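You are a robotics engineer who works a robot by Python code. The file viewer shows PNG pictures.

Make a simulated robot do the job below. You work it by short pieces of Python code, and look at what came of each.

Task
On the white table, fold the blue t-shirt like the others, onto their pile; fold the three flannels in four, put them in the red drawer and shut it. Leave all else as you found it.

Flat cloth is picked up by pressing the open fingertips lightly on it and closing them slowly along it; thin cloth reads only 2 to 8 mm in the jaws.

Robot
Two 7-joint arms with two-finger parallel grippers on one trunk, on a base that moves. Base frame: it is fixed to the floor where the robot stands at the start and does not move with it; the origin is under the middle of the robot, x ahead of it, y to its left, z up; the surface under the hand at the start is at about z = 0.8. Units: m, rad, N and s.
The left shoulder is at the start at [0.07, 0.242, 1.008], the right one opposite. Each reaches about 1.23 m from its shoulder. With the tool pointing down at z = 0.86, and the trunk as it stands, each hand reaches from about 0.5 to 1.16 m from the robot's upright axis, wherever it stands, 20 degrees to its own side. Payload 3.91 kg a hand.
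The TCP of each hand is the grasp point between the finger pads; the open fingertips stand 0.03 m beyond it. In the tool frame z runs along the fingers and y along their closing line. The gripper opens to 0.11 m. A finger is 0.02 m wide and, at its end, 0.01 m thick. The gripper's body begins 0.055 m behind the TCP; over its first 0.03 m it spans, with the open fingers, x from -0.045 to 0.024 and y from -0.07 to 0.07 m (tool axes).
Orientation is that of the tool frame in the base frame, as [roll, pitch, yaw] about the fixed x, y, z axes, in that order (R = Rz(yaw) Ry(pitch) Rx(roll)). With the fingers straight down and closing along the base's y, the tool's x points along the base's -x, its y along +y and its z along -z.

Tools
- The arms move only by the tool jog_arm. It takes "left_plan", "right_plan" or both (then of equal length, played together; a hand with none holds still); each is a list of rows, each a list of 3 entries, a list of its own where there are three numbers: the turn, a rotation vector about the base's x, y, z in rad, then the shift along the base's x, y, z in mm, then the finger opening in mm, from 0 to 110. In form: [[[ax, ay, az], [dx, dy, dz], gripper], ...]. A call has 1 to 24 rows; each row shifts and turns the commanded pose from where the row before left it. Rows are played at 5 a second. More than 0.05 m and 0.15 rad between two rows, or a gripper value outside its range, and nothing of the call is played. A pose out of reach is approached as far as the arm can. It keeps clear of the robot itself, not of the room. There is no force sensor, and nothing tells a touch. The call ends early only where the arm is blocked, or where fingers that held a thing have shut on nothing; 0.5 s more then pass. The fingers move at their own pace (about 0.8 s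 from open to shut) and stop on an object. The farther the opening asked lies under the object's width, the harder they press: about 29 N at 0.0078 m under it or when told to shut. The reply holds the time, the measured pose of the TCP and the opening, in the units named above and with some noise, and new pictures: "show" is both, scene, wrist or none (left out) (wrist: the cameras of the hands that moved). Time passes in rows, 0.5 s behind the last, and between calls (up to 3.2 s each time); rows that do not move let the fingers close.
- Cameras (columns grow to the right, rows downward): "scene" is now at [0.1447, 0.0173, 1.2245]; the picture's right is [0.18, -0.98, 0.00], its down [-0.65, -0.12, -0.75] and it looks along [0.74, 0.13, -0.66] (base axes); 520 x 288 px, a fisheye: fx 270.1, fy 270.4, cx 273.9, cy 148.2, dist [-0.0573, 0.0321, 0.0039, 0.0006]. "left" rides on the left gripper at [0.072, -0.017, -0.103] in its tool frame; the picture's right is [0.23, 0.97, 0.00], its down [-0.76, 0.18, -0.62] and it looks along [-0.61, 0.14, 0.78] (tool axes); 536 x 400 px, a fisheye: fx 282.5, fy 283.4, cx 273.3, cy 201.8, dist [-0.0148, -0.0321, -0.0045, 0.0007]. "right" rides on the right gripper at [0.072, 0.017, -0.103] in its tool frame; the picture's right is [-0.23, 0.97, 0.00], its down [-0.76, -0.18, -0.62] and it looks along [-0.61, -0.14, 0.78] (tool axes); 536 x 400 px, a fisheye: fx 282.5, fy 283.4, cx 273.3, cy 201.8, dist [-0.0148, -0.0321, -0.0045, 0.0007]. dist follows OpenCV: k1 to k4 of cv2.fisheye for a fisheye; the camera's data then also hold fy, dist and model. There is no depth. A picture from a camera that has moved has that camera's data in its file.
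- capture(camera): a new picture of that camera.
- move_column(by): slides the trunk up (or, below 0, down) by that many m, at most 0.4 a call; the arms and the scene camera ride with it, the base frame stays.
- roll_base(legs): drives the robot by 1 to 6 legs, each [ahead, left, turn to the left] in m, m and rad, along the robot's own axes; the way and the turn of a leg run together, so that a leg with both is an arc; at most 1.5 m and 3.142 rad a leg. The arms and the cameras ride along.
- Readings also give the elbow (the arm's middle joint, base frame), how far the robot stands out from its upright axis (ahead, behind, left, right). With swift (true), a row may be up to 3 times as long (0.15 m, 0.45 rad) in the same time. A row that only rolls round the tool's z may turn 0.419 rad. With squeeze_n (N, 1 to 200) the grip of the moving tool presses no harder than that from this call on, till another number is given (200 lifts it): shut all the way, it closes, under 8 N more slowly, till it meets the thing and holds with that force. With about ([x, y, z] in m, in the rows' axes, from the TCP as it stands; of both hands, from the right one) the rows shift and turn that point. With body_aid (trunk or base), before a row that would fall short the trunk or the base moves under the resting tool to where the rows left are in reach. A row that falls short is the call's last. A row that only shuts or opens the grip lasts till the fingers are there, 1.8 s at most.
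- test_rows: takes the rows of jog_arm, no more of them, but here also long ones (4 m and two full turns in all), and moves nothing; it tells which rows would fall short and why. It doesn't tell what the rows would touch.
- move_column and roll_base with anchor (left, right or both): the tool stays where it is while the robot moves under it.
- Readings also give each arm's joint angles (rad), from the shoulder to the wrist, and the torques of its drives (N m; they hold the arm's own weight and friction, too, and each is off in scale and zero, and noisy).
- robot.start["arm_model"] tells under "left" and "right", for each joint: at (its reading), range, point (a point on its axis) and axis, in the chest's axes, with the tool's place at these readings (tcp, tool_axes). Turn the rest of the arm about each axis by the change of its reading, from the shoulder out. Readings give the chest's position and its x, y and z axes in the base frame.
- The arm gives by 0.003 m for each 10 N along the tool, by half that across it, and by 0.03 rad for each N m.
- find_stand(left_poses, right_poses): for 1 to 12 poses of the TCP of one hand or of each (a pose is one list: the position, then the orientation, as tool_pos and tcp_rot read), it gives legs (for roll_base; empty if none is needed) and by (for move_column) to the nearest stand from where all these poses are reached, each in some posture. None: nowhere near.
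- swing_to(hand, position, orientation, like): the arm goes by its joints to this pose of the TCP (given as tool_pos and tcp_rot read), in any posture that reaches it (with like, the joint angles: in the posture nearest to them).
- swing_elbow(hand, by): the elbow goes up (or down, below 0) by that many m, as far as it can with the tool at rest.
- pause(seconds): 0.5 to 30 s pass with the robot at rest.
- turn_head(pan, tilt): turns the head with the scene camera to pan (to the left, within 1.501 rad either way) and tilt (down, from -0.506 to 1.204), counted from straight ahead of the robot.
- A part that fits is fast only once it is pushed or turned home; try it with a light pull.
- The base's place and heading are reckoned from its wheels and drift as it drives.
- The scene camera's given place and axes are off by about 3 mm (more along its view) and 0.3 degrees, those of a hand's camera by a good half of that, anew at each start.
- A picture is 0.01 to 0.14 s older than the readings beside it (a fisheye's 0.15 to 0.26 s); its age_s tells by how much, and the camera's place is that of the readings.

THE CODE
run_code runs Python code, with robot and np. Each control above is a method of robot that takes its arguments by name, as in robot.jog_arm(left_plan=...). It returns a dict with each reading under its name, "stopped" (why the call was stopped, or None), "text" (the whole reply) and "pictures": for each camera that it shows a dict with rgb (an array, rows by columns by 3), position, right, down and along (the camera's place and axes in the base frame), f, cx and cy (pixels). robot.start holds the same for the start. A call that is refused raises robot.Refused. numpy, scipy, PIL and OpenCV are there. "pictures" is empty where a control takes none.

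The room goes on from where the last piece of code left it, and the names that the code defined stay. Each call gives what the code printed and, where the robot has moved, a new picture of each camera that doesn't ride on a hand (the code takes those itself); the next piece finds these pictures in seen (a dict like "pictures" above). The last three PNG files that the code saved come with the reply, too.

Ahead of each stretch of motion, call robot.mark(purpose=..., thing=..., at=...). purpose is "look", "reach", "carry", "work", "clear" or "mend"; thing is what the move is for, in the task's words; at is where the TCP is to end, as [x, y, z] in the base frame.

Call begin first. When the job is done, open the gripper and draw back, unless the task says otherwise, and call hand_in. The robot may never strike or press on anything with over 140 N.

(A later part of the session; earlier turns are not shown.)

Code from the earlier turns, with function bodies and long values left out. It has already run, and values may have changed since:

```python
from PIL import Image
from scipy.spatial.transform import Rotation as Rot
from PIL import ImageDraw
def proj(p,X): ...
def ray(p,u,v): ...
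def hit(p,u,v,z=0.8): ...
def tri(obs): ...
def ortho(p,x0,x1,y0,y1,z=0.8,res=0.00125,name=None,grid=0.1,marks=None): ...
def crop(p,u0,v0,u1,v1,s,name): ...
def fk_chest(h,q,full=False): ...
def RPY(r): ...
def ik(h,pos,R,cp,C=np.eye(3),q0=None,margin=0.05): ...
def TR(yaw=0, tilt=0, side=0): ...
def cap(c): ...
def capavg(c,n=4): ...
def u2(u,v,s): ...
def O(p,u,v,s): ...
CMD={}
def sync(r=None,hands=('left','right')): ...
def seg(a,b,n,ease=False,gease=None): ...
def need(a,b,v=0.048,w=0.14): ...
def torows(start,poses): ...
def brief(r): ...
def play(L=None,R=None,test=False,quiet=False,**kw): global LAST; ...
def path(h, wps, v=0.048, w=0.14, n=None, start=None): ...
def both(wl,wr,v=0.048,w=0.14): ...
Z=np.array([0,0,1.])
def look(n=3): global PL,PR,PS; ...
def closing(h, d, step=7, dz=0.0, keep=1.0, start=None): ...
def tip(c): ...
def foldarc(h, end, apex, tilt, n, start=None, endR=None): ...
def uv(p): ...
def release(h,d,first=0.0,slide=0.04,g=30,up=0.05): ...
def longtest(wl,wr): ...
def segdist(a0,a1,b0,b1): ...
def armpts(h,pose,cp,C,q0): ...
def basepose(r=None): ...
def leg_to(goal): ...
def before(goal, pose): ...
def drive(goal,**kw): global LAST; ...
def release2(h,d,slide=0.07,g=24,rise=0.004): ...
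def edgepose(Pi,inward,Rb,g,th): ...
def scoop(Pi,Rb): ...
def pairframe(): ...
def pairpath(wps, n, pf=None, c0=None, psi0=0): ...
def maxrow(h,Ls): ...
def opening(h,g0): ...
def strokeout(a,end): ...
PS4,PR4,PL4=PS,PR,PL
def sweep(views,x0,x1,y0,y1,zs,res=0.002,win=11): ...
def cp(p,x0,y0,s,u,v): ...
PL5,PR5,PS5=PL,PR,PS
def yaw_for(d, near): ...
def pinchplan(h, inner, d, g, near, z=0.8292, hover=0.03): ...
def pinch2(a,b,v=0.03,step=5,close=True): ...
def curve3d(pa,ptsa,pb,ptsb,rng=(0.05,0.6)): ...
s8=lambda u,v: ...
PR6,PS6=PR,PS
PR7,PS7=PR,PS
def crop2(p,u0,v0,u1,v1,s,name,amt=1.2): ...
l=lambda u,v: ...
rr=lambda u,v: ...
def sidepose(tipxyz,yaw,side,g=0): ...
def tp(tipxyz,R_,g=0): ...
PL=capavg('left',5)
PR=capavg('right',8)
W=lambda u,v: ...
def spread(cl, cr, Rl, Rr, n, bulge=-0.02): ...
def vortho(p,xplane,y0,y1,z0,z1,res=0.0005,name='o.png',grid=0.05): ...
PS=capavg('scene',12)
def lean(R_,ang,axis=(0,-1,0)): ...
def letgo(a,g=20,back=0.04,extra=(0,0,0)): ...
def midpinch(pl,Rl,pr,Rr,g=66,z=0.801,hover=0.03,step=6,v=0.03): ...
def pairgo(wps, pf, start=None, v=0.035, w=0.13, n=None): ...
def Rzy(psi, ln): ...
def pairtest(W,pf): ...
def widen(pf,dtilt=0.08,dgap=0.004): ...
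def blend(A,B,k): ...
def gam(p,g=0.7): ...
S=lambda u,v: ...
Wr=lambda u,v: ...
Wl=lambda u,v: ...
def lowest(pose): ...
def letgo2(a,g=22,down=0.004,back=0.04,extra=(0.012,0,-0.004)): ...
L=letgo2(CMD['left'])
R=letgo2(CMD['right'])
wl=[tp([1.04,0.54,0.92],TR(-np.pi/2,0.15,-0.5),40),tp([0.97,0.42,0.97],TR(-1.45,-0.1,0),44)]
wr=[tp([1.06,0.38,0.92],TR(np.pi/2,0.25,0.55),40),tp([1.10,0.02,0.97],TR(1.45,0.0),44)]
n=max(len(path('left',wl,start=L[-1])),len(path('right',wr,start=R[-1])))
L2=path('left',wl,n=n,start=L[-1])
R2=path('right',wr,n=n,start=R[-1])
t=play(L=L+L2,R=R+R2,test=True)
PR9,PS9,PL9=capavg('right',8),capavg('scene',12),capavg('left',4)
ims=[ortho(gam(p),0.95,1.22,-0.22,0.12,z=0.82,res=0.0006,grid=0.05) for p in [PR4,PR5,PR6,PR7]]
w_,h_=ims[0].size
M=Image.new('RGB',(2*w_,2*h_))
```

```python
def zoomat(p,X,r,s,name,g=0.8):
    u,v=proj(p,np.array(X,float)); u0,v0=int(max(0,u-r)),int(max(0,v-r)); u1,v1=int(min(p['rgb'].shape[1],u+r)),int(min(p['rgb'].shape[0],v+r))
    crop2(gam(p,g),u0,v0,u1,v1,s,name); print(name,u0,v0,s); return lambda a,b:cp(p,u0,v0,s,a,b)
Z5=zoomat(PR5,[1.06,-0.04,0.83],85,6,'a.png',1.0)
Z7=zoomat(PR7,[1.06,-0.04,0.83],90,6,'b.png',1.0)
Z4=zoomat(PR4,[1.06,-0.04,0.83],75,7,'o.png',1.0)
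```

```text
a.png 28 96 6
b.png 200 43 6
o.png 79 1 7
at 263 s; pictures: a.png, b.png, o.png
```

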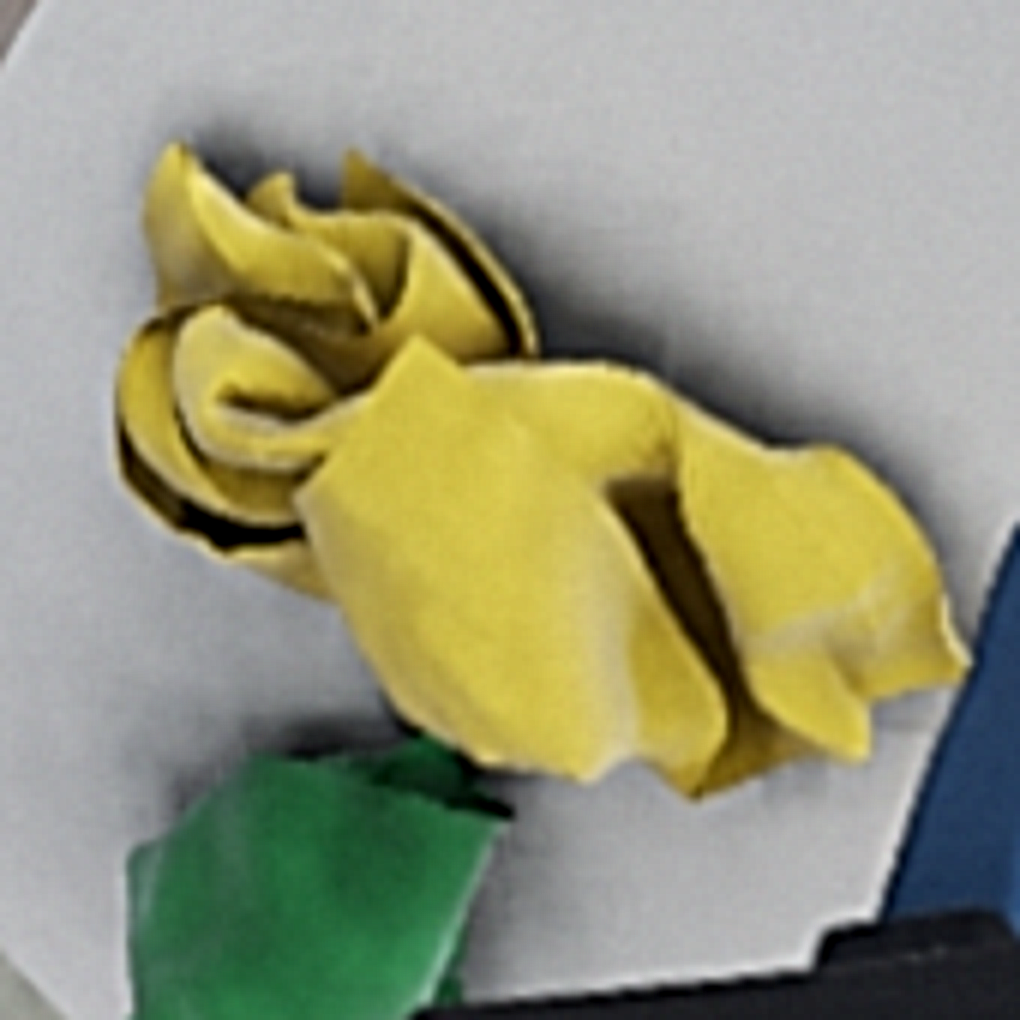

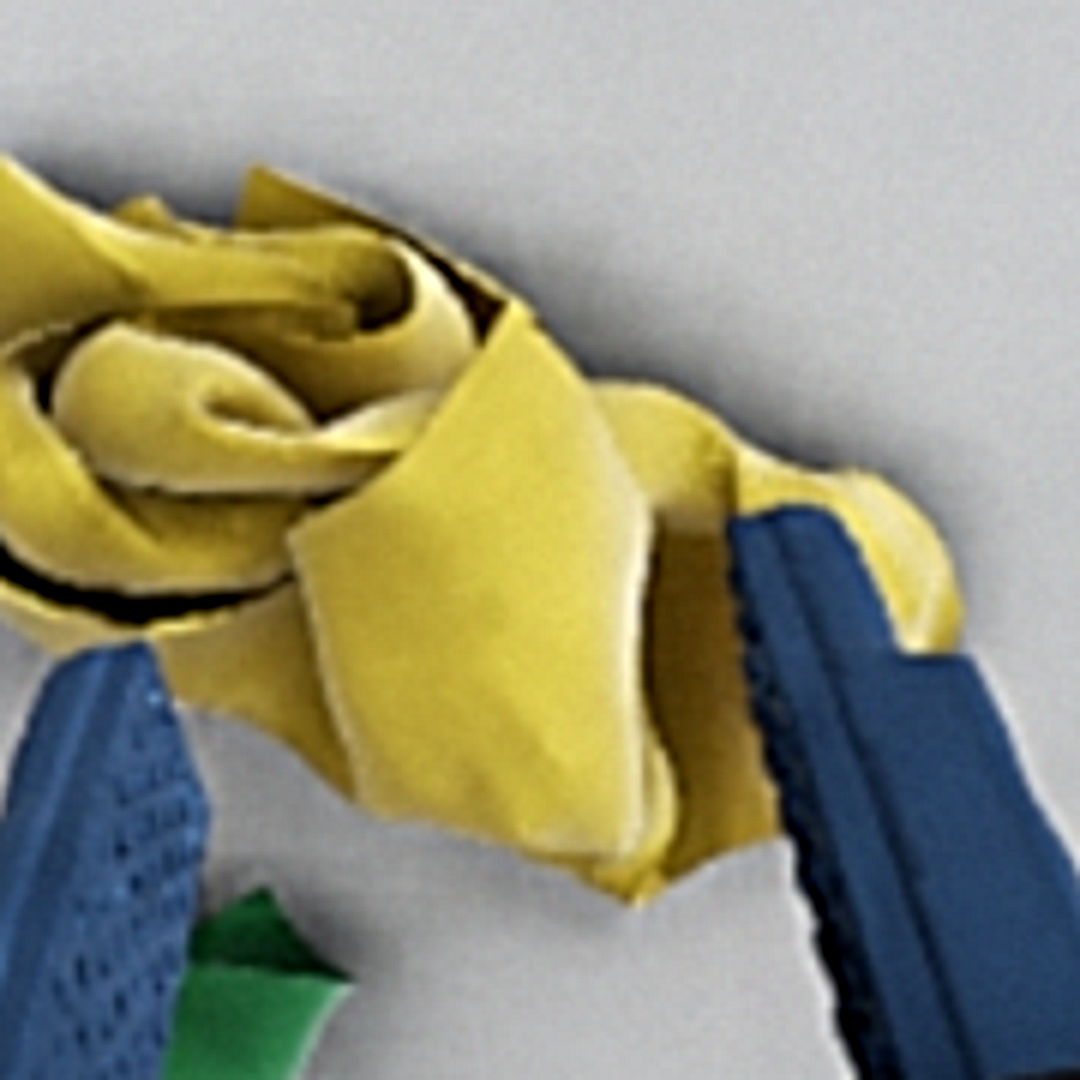

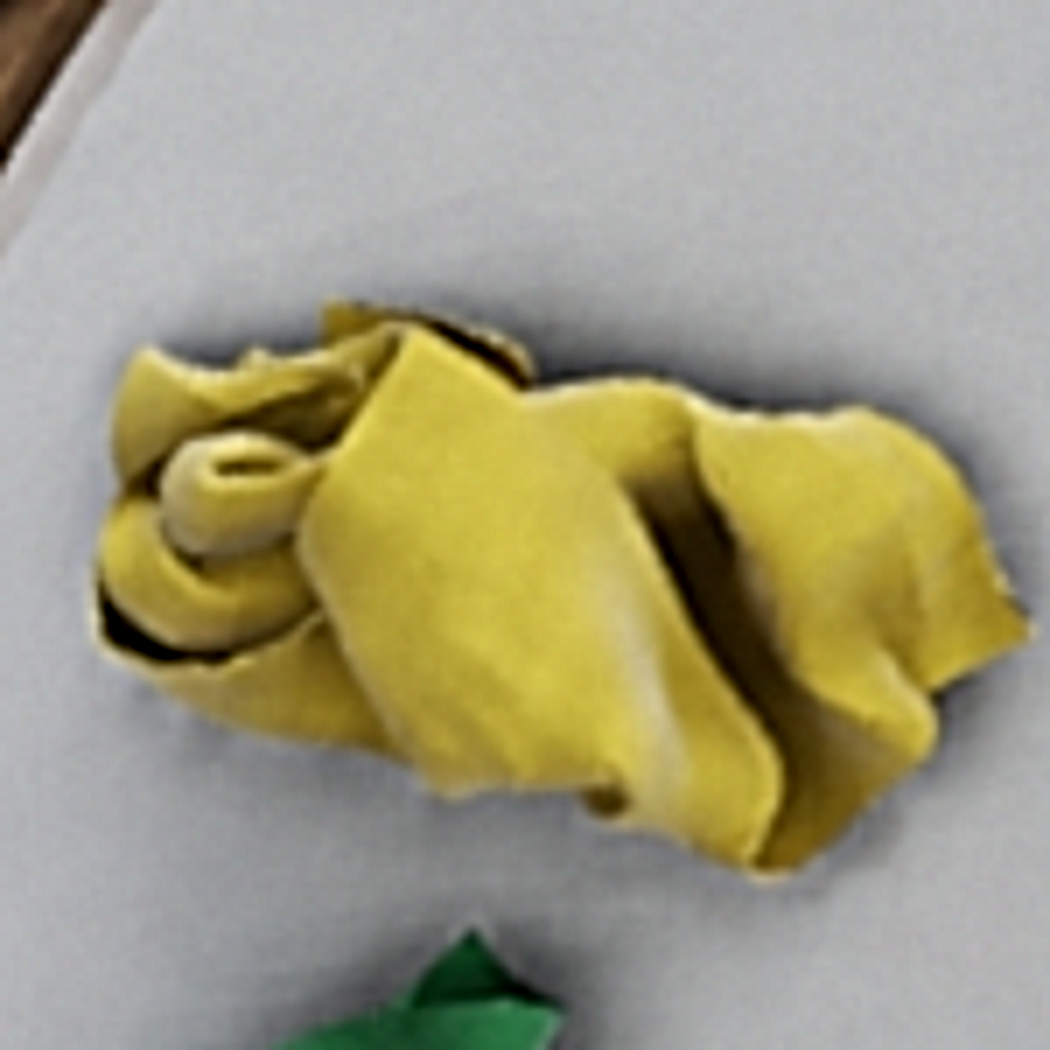

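```python
Z9=lambda a,b:cp(PR9,170,0,5,a,b); ZS=lambda a,b:cp(PS9,322,112,13,a,b)
for nm,obs in [('K1',[Z5(970,665),Z4(1035,630),Z9(895,460)]),('K2',[Z5(420,338),Z7(520,300),Z4(408,325)]),('K3',[Z5(352,150),Z7(255,165),Z4(325,303)]),('K4',[Z5(178,145),Z4(145,347)]),
  ('K2e1',[Z5(297,495),Z7(290,535),Z4(298,540)]),('wave',[Z5(865,755),Z4(930,745),Z9(790,500)]),('far',[Z5(700,795),Z4(770,878),Z9(555,525),Z7(635,905)]),('hump',[Z5(835,447),Z4(860,408),Z7(860,470)])]:
    X,e=tri(obs); print(nm,X.round(3),e)
f=lambda Zf,pts:[Zf(*q)[1:] for q in pts]
print('K2 edge 2'); curve3d(PR7,f(Z7,[(520,300),(560,355),(595,400),(625,460),(650,510),(645,620),(640,750),(635,840)]),PR5,f(Z5,[(420,338),(468,370),(520,425),(590,490),(620,600),(635,740)]),rng=(0.15,0.45))
print('K2 edge 1'); curve3d(PR7,f(Z7,[(520,300),(480,355),(430,420),(380,480),(290,535)]),PR5,f(Z5,[(420,338),(375,390),(330,455),(297,495)]),rng=(0.15,0.45))
print('K1 edge near'); curve3d(PR9,f(Z9,[(895,460),(915,400),(938,345),(938,270),(880,180)]),PR5,f(Z5,[(970,665),(950,630),(940,575),(890,495),(835,447),(770,447)]),rng=(0.15,0.45))
print('K1 edge +x'); curve3d(PR9,f(Z9,[(895,460),(845,458),(797,455)]),PR5,f(Z5,[(970,665),(955,682),(910,690),(868,700)]),rng=(0.15,0.45))
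```

```text
K1 [1.023 0.056 0.799] [array([0.9, 0.6]), array([-0.5, -0.4]), array([-0.5, -0.2])]
K2 [ 1.032 -0.082  0.847] [array([-1.1, -0.3]), array([0.1, 0.2]), array([ 0.9, -0. ])]
K3 [ 1.059 -0.121  0.797] [array([0. , 0.2]), array([-0.1, -0.2]), array([ 0. , -0.1])]
K4 [ 1.087 -0.154  0.81 ] [array([ 0.1, -0. ]), array([-0.1, -0. ])]
K2e1 [ 1.083 -0.078  0.851] [array([-0.3,  0.3]), array([ 0.8, -2. ]), array([-0.2,  1.2])]
wave [1.05  0.054 0.815] [array([0. , 0.3]), array([-0.1, -1. ]), array([-0.5,  0.8])]
far [1.101 0.045 0.812] [array([0.5, 0.7]), array([-0.7, -0.5]), array([-0.6,  1. ]), array([ 0.2, -0.9])]
hump [ 1.009 -0.003  0.801] [array([1.2, 0.3]), array([-1. ,  0.1]), array([-0. , -0.2])]
K2 edge 2
[ 1.032 -0.082  0.845] 0.84
[ 1.034 -0.069  0.84 ] 0.07
[ 1.035 -0.059  0.838] 0.14
[ 1.039 -0.045  0.833] 0.17
[ 1.042 -0.034  0.83 ] 0.1
[ 1.056 -0.015  0.827] 0.12
[1.073 0.005 0.83 ] 0.04
[1.085 0.02  0.831] 3.97
K2 edge 1
[ 1.032 -0.082  0.845] 0.84
[ 1.042 -0.081  0.852] 0.07
[ 1.053 -0.079  0.858] 0.04
[ 1.064 -0.078  0.864] 0.04
[ 1.086 -0.076  0.848] 1.4
K1 edge near
[1.023 0.056 0.8  ] 1.35
[1.016 0.042 0.806] 0.07
[1.008 0.03  0.807] 0.04
[1.004 0.014 0.808] 0.11
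[ 1.01  -0.009  0.806] 0.03
K1 edge +x
[1.024 0.054 0.807] 0.76
[1.034 0.051 0.805] 0.05
[1.045 0.047 0.806] 0.05
at 263 s; pictures: none, as the robot has not moved
```

```python
print('fold under'); curve3d(PR7,f(Z7,[(300,228),(385,232),(440,275),(475,345)]),PR5,f(Z5,[(300,212),(385,212),(412,228),(470,290),(510,350)]),rng=(0.15,0.45))
print('curl'); curve3d(PR7,f(Z7,[(330,425),(380,405),(435,392)]),PR5,f(Z5,[(250,425),(310,420),(345,400),(375,390)]),rng=(0.15,0.45))
print('outer'); curve3d(PR7,f(Z7,[(255,165),(350,205),(440,250),(515,298)]),PR5,f(Z5,[(352,150),(440,210),(505,280),(535,330),(538,358)]),rng=(0.15,0.45))
def frame(zax,yhint):
    zax=np.array(zax,float); zax/=np.linalg.norm(zax); y=np.array(yhint,float); y-=zax*(y@zax); y/=np.linalg.norm(y); return np.column_stack([np.cross(y,zax),y,zax])
RK2=frame([0.45,0.63,-0.63],[0.1,-0.7,-0.7]); print(RK2.round(2))
TK2=np.array([1.047,-0.062,0.838])
wl,dl=pinchplan('left',[1.020,0.012],[-0.37,-0.93],37,0.0)
print(wl[0][1].round(2))
wr=[tp(TK2-RK2[:,2]*0.07,RK2,30),tp(TK2,RK2,30)]
print(lowest(wr[1]))
longtest([[wl[0][0]+Z*0.07,wl[0][1],37],wl[1]],wr)
```

```text
fold under
[ 1.06  -0.107  0.802] 0.05
[ 1.048 -0.098  0.811] 0.16
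[ 1.045 -0.086  0.813] 0.05
[ 1.05  -0.071  0.808] 0.08
curl
[ 1.069 -0.086  0.847] 0.28
[ 1.058 -0.086  0.857] 0.42
[ 1.048 -0.084  0.867] 1.66
outer
[ 1.06  -0.121  0.796] 0.07
[ 1.051 -0.104  0.799] 0.13
[ 1.044 -0.088  0.804] 0.19
[ 1.038 -0.074  0.81 ] 0.02
[[ 0.89  0.08  0.45]
 [-0.25 -0.73  0.63]
 [ 0.38 -0.68 -0.63]]
[[-0.93  0.37  0.  ]
 [ 0.37  0.93  0.  ]
 [ 0.    0.   -1.  ]]
(np.float64(0.8272), np.float64(0.8173))
every row is in reach
at 263 s; pictures: scene
```

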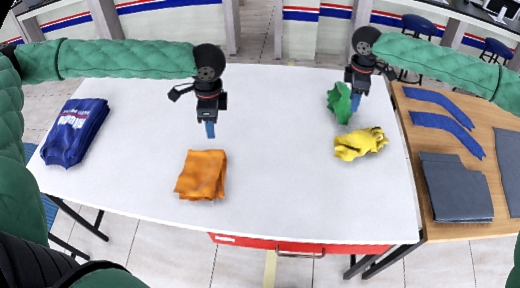

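```python
TK2=np.array([1.045,-0.064,0.842])
wl1=[[wl[0][0]+Z*0.055,wl[0][1],37]]
wr1=[tp([1.02,-0.08,0.95],frame([0.25,0.35,-0.9],[0.6,-0.7,-0.3]),38),tp(TK2-RK2[:,2]*0.06,RK2,38)]
print(CMD['right'][1].round(2))
```

```text
[[-0.12 -0.99  0.  ]
 [-0.99  0.12  0.  ]
 [-0.    0.   -1.  ]]
at 263 s; pictures: none, as the robot has not moved
```

```python
def slerp(Ra,Rb,s): return Rot.from_rotvec(Rot.from_matrix(Rb@Ra.T).as_rotvec()*s).as_matrix()@Ra
wr1=[tp([1.025,-0.095,0.93],slerp(CMD['right'][1],RK2,0.8),38),tp(TK2-RK2[:,2]*0.06,RK2,38)]
wl1=[[np.array([1.02,0.07,0.935]),wl[0][1],37]]
L,R=both(wl1,wr1)
print(len(L),maxrow('left',L),maxrow('right',R)); t=play(L=L,R=R,test=True)
if 'every row' in t['text']:
    robot.mark(purpose='reach',thing='yellow flannel',at=R[-1][0].tolist())
    r=play(L=L,R=R)
look(5)
crop(gam(PL,0.9),0,0,536,400,2,'l.png');crop(gam(PR,0.9),0,0,536,400,2,'r.png')
ortho(PL,0.95,1.15,-0.12,0.12,z=0.803,res=0.0003,name='o.png',grid=0.02,marks=[[1.033,0.0456],[1.020,0.012]])
```

```text
15 (np.float64(26.4), np.float64(0.08)) (np.float64(16.7), np.float64(0.131))
every row is in reach
left [1.0209, 0.0693, 0.9334] err mm [ 0.9 -0.7 -1.6] rad [ 0.004  0.001 -0.002] grip 0.0362 q [1.515, 0.286, -1.847, 1.787, 1.445, -1.299, 1.182] tau [45.71, 1.68, 18.93, 2.66, 0.68, -0.24, 0.07] elb [0.969, 0.552, 1.269]
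right [1.004, -0.1216, 0.8994] err mm [-0.4 -0.8  0.6] rad [0.002 0.002 0.005] grip 0.0376 q [1.379, 1.271, -1.944, 2.058, 1.583, -0.243, -2.501] tau [31.84, 7.26, 15.95, 6.1, 0.17, 0.35, -0.18] elb [0.589, -0.545, 1.258]
t 267.1 stopped None chest [0.3705, 0.2073, 1.3071]
at 267 s; pictures: scene, l.png, r.png, o.png
```

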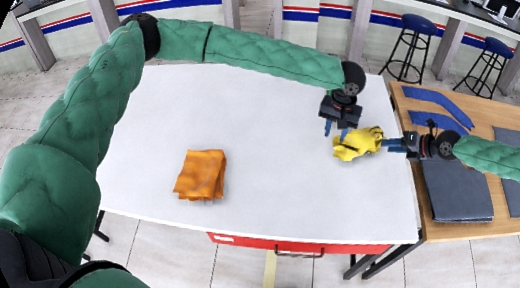

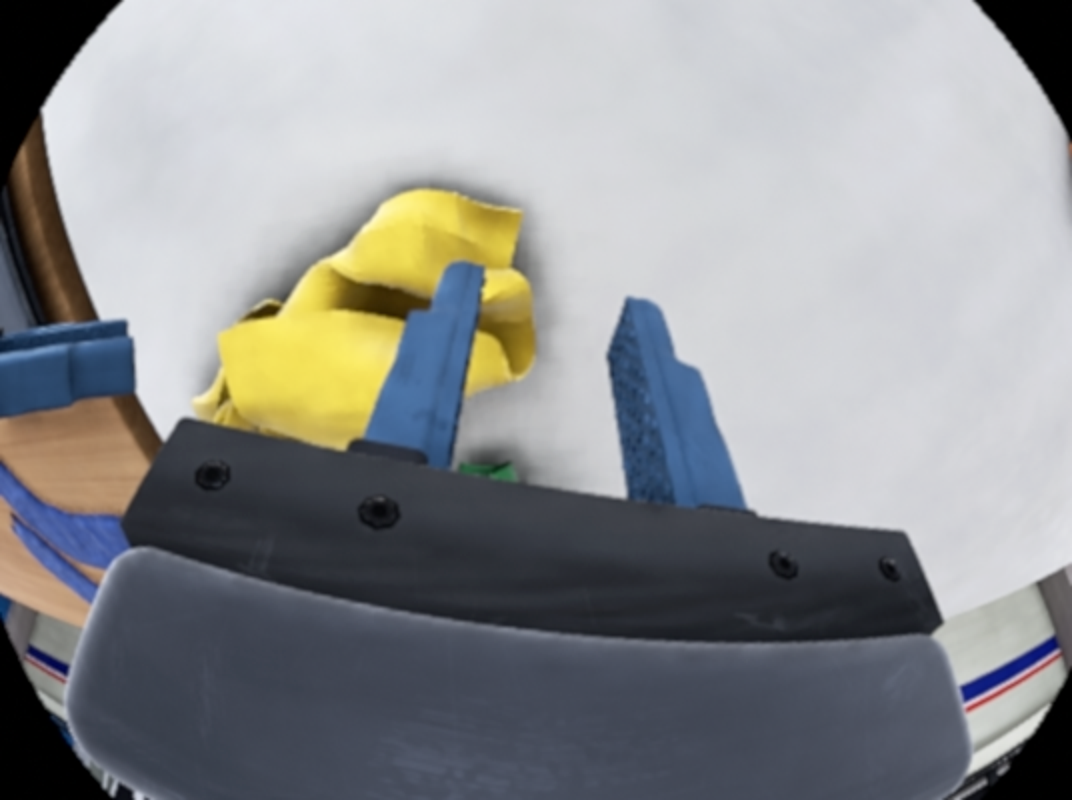

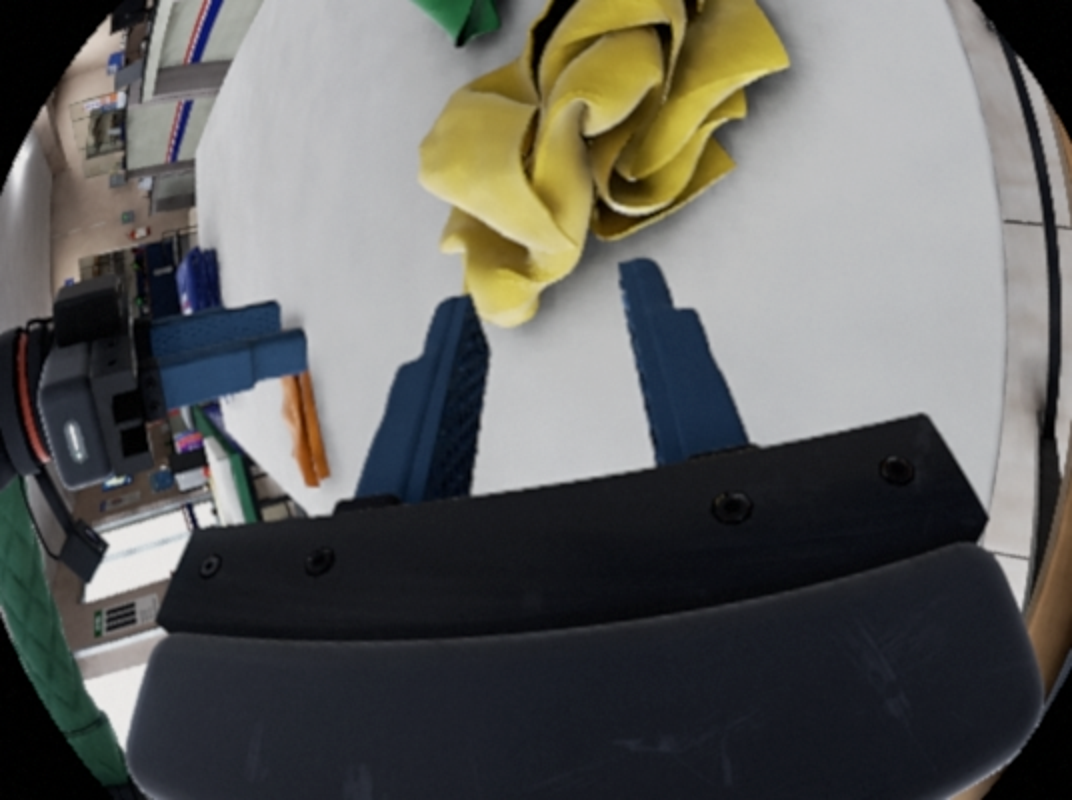

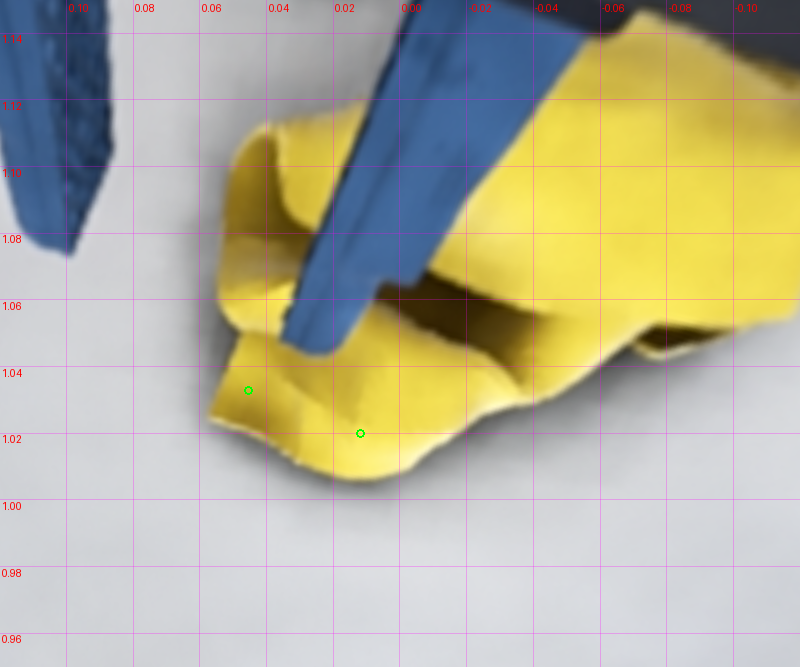

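```python
print(tri([O(PR,577,247,2),O(PL,220,335,2)]))
def drawfingers(p,pose,name,s=2,g=0.9,box=None):
    I=Image.fromarray(gam(p,g)['rgb']); I=I.resize((I.width*s,I.height*s),Image.BICUBIC); D=ImageDraw.Draw(I)
    for P_,R_,op in (pose if isinstance(pose[0],list) else [pose]):
        for sg in (-1,1):
            pts=np.array([[-0.01,sg*op/2000,0.0],[-0.01,sg*op/2000,0.03],[0.01,sg*op/2000,0.03],[0.01,sg*op/2000,0.0]])
            uv=(proj(p,P_+pts@R_.T)+0.5)*s-0.5; D.line([tuple(x) for x in uv],fill=(255,0,0) if sg>0 else (0,0,255),width=2)
    if box: I=I.crop([b*s for b in box])
    I.save(name)
drawfingers(PR,tp(TK2,RK2,38),'r.png',5,box=(190,20,390,200))
drawfingers(PL,[tp(TK2,RK2,38),wl[1]],'l.png',5,box=(80,70,290,240))
```

```text
(array([ 1.03707108, -0.08169876,  0.84436147]), [array([0.1, 0.2]), array([0. , 0.2])])
at 267 s; pictures: r.png, l.png
```

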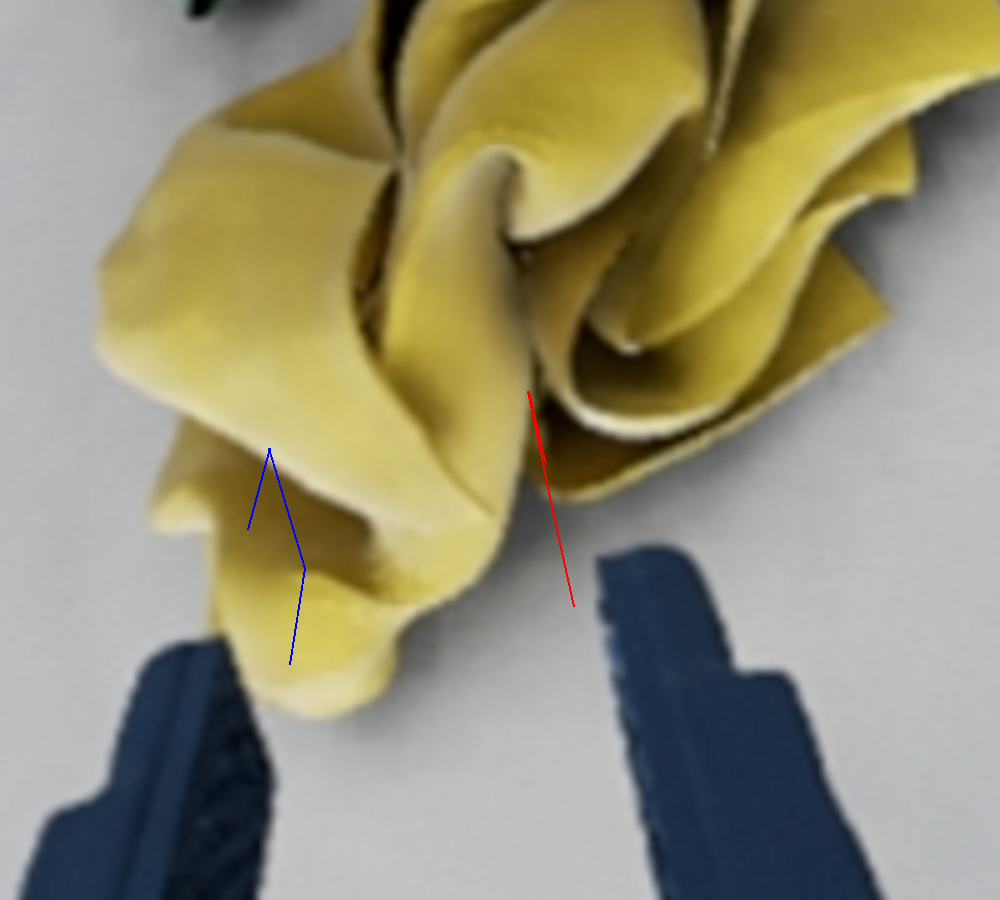

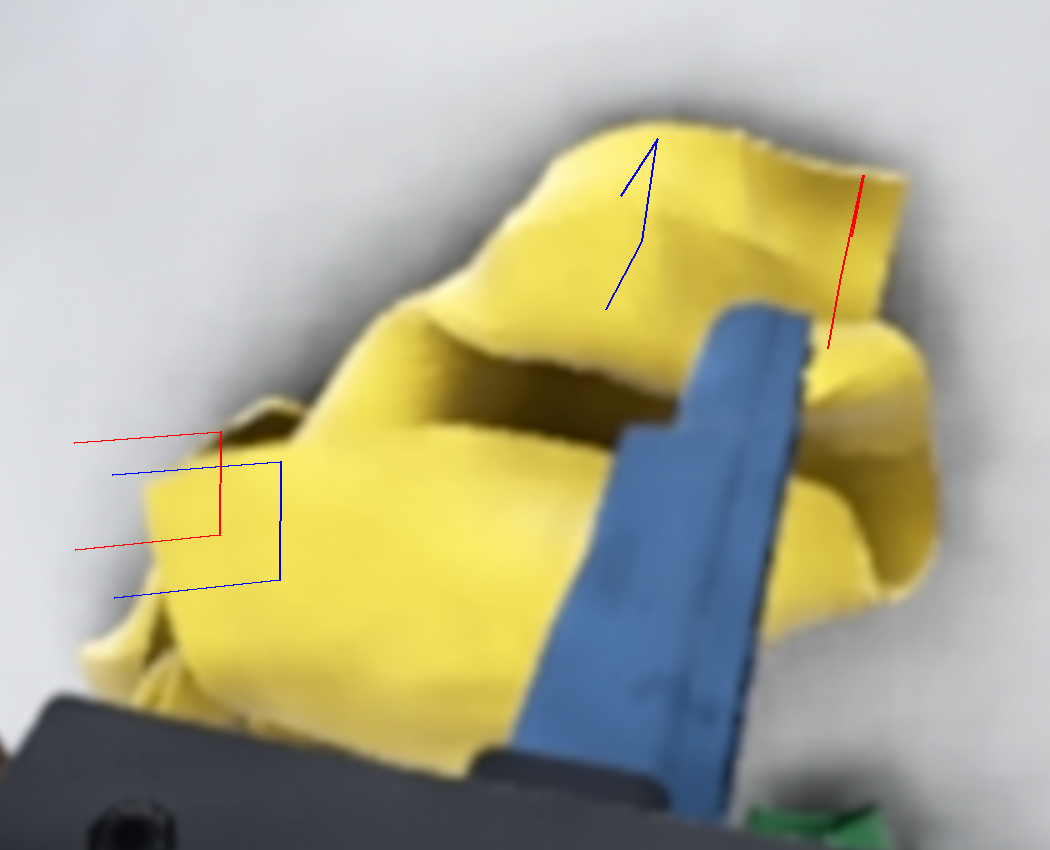

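```python
TK2=np.array([1.044,-0.064,0.8425])
wl,dl=pinchplan('left',[1.022,0.012],[-0.33,-0.94],37,0.0)
wr=[tp(TK2-RK2[:,2]*0.025,RK2,35),tp(TK2,RK2,35)]
L,R=both(wl,wr,v=0.03)
L=L[:-1]+seg(L[-2],L[-1],2);R=R[:-1]+seg(R[-2],R[-1],2)
L=L+[L[-1]]+closing('left',dl,step=5,keep=0.5,start=L[-1]); R=R+[R[-1]]+closing('right',RK2[:,1],step=5,keep=0.3,start=R[-1])
print(len(L),len(R),maxrow('left',L),maxrow('right',R)); t=play(L=L,R=R,test=True)
if 'every row' in t['text']:
    robot.mark(purpose='reach',thing='yellow flannel',at=R[-1][0].tolist())
    r=play(L=L,R=R)
look(3)
crop2(gam(PL,0.9),100,0,420,260,3,'l.png');crop2(gam(PR,0.9),120,0,440,260,3,'r.png')
```

```text
15 14 (np.float64(26.2), np.float64(0.013)) (np.float64(13.1), np.float64(0.0))
every row is in reach
left [1.0265, 0.0211, 0.8312] err mm [ 1.1 -0.6  2. ] rad [ 0.008  0.002 -0.001] grip 0.0016 q [1.4, 0.168, -1.899, 1.613, 1.367, -1.229, 1.206] tau [40.49, -1.11, 14.06, 2.99, 0.66, 0.39, 0.06] elb [0.968, 0.49, 1.204]
right [1.031, -0.088, 0.8587] err mm [ 0.2 -1.7  0.4] rad [0.004 0.001 0.002] grip 0.0018 q [1.347, 1.157, -1.97, 1.983, 1.407, -0.178, -2.313] tau [34.86, 6.62, 15.62, 6.24, 0.0, 0.52, -0.25] elb [0.643, -0.521, 1.238]
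t 270.2 stopped None chest [0.37, 0.2075, 1.3064]
at 270 s; pictures: scene, s.png, l.png, r.png
```

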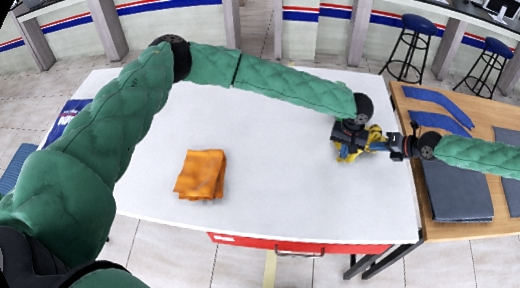

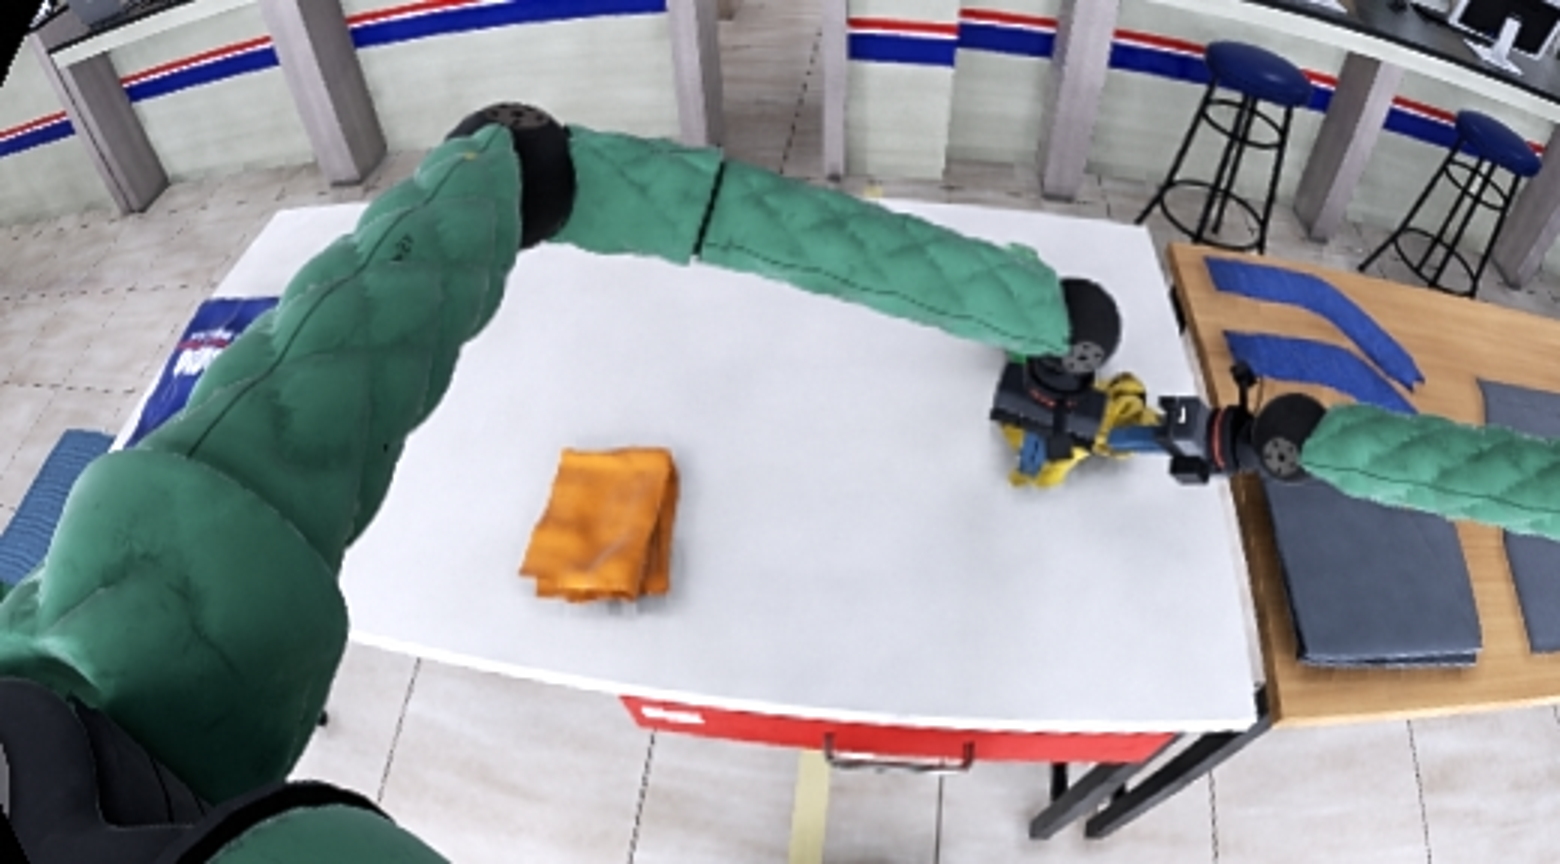

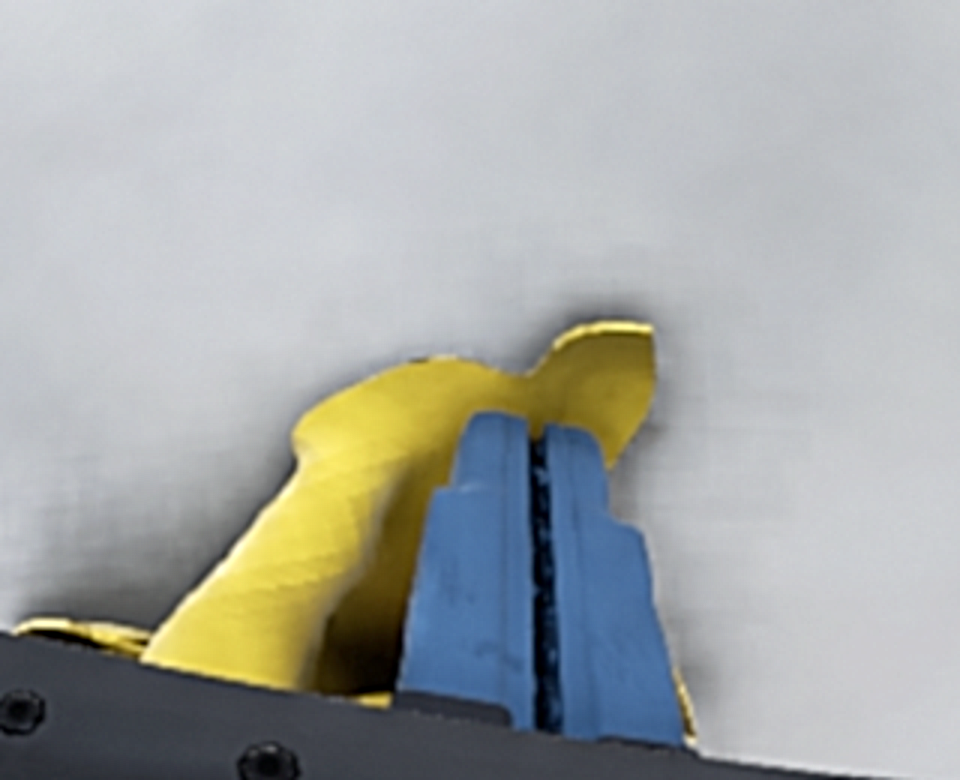

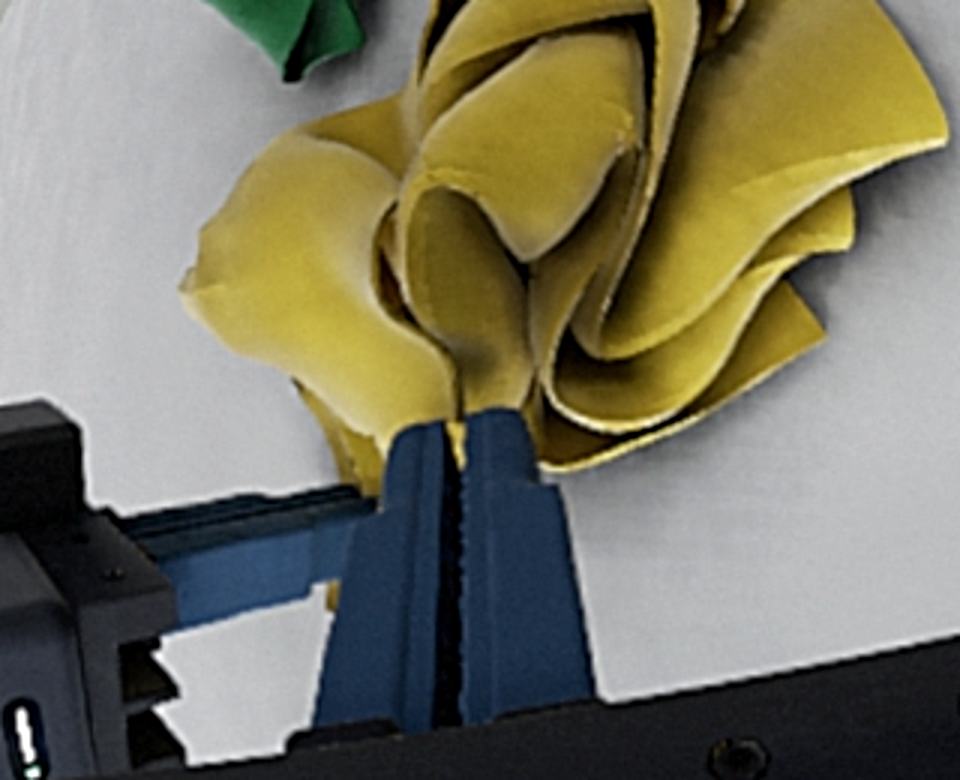

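```python
a,b=CMD['left'],CMD['right']
RlF,RrF=TR(-np.pi/2,0.3),TR(np.pi/2,0.4)
L=seg(a,[a[0]+Z*0.012,a[1],0],2);R=seg(b,[b[0]+np.array([-0.003,-0.002,0.01]),b[1],0],2)
wl=[tp([1.01,0.08,0.92],slerp(a[1],RlF,0.35))];wr=[tp([1.015,-0.07,0.94],slerp(b[1],RrF,0.35))]
L+=path('left',wl,n=5,start=L[-1]);R+=path('right',wr,n=5,start=R[-1])
print(maxrow('left',L),maxrow('right',R)); t=play(L=L,R=R,test=True)
if 'every row' in t['text']:
    robot.mark(purpose='work',thing='yellow flannel',at=R[-1][0].tolist())
    r=play(L=L,R=R)
look(2)
crop2(gam(PL,0.9),100,0,420,260,3,'l.png');crop2(gam(PR,0.9),120,0,440,260,3,'r.png');crop2(PS,280,70,440,190,6,'s.png')
```

```text
(np.float64(27.8), np.float64(0.098)) (np.float64(21.8), np.float64(0.128))
every row is in reach
left [1.0088, 0.0837, 0.9484] err mm [ 0.1  0.6 -1.4] rad [ 0.004  0.002 -0.   ] grip 0.0004 q [1.543, 0.351, -1.855, 1.883, 1.396, -1.199, 0.838] tau [44.56, 1.59, 18.7, 3.07, 0.43, -0.14, 0.05] elb [0.962, 0.587, 1.282]
right [1.0024, -0.0843, 0.9647] err mm [-1.3  0.3  1. ] rad [-0.001 -0.002  0.003] grip 0.0018 q [1.429, 1.236, -1.812, 2.171, 1.269, -0.627, -1.529] tau [33.27, 4.89, 15.73, 5.36, 0.17, 0.5, -0.13] elb [0.612, -0.538, 1.268]
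t 272.7 stopped None chest [0.3704, 0.2082, 1.3064]
at 273 s; pictures: scene, l.png, r.png, s.png
```

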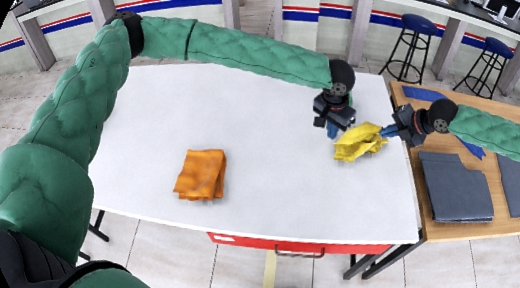

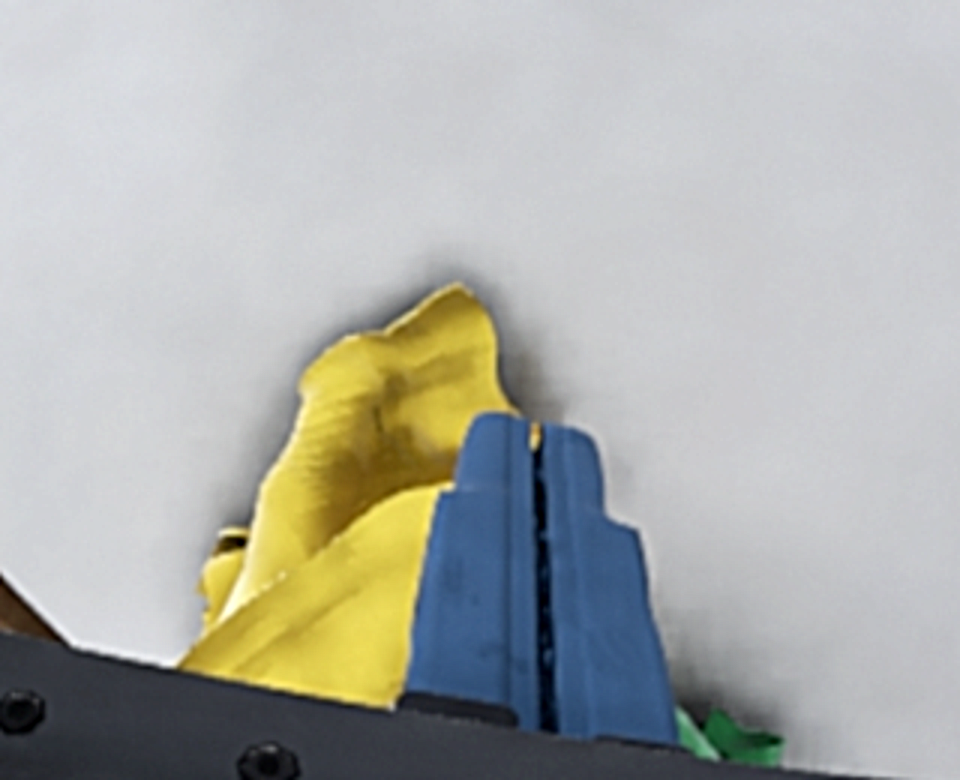

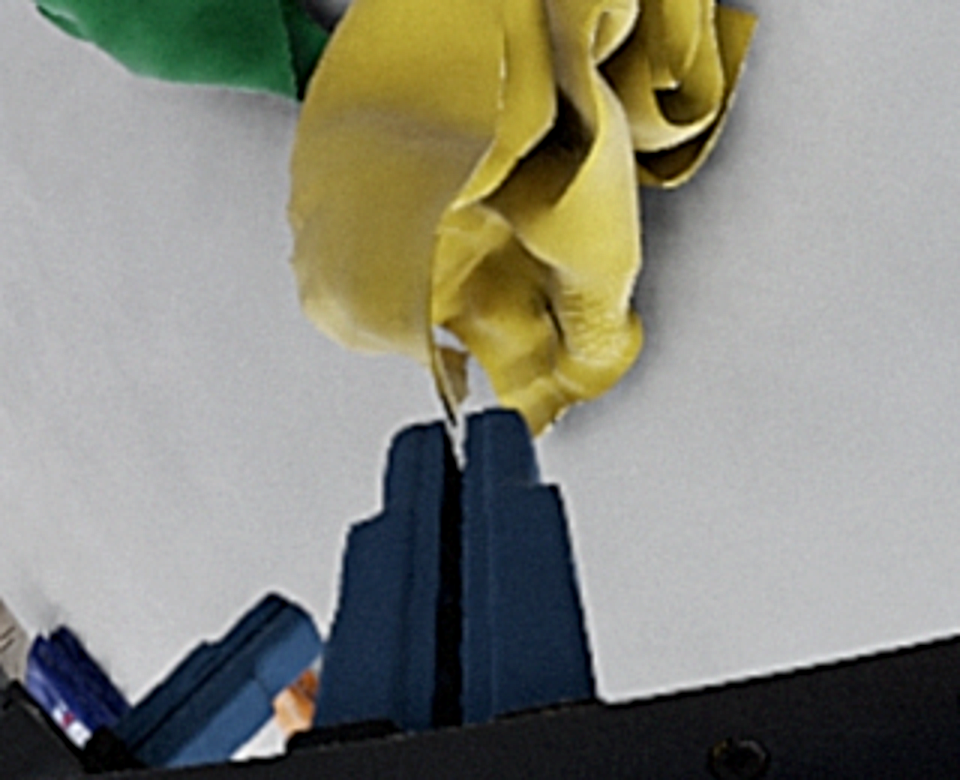

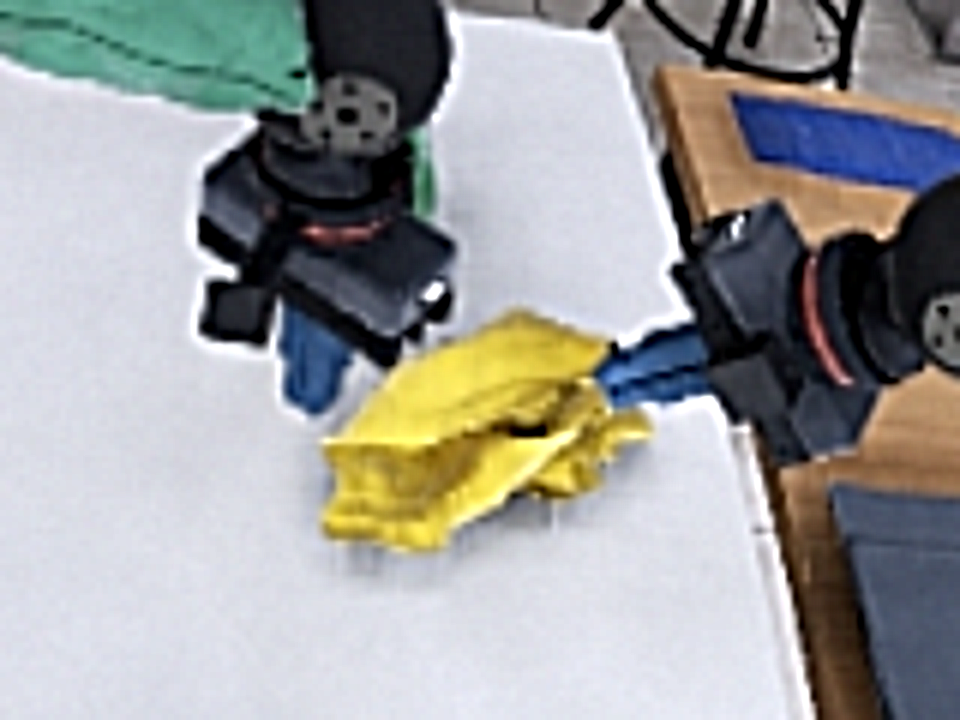

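```python
wl=[tp([1.0,0.22,0.97],slerp(CMD['left'][1],TR(-1.3,1.15),0.5),44),tp([0.98,0.31,0.985],TR(-1.3,1.15),50)]
wr=[tp([1.01,-0.02,1.10],slerp(CMD['right'][1],RrF,0.7)),tp([1.03,0.09,1.29],RrF)]
L,R=both(wl,wr,v=0.036)
print(len(L),maxrow('left',L),maxrow('right',R)); t=play(L=L,R=R,test=True)
if 'every row' in t['text']:
    robot.mark(purpose='work',thing='yellow flannel',at=R[-1][0].tolist())
    r=play(L=L,R=R)
```

```text
13 (np.float64(26.1), np.float64(0.101)) (np.float64(35.0), np.float64(0.137))
every row is in reach
left [0.973, 0.3364, 0.9961] err mm [ 0.3  0.  -1.2] rad [ 0.003 -0.003  0.004] grip 0.0482 q [1.346, 1.15, -1.826, 2.213, 1.981, -0.164, -0.829] tau [27.33, 9.12, 16.14, 5.77, 0.79, 0.31, 0.03] elb [0.698, 0.923, 1.242]
right [1.0292, 0.0777, 1.318] err mm [-0.8 -0.6  0.4] rad [-0.002  0.001  0.   ] grip 0.0016 q [1.887, 0.853, -1.574, 1.995, 2.023, -1.333, -0.457] tau [46.74, -6.98, 16.99, -3.1, 0.4, 0.17, -0.11] elb [0.772, -0.427, 1.426]
t 276.8 stopped None chest [0.3699, 0.2132, 1.3066]
at 277 s; pictures: scene
```

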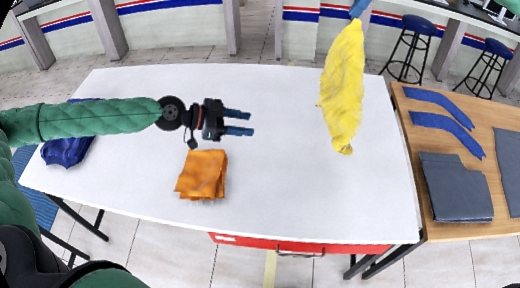

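```python
look(6)
crop2(PS,270,0,420,170,6,'s.png',amt=1.0)
crop(gam(PL,0.8),0,0,536,400,2,'l.png');crop(gam(PR,0.8),0,0,536,400,2,'r.png')
```

```text
at 280 s; pictures: s.png, l.png, r.png
```

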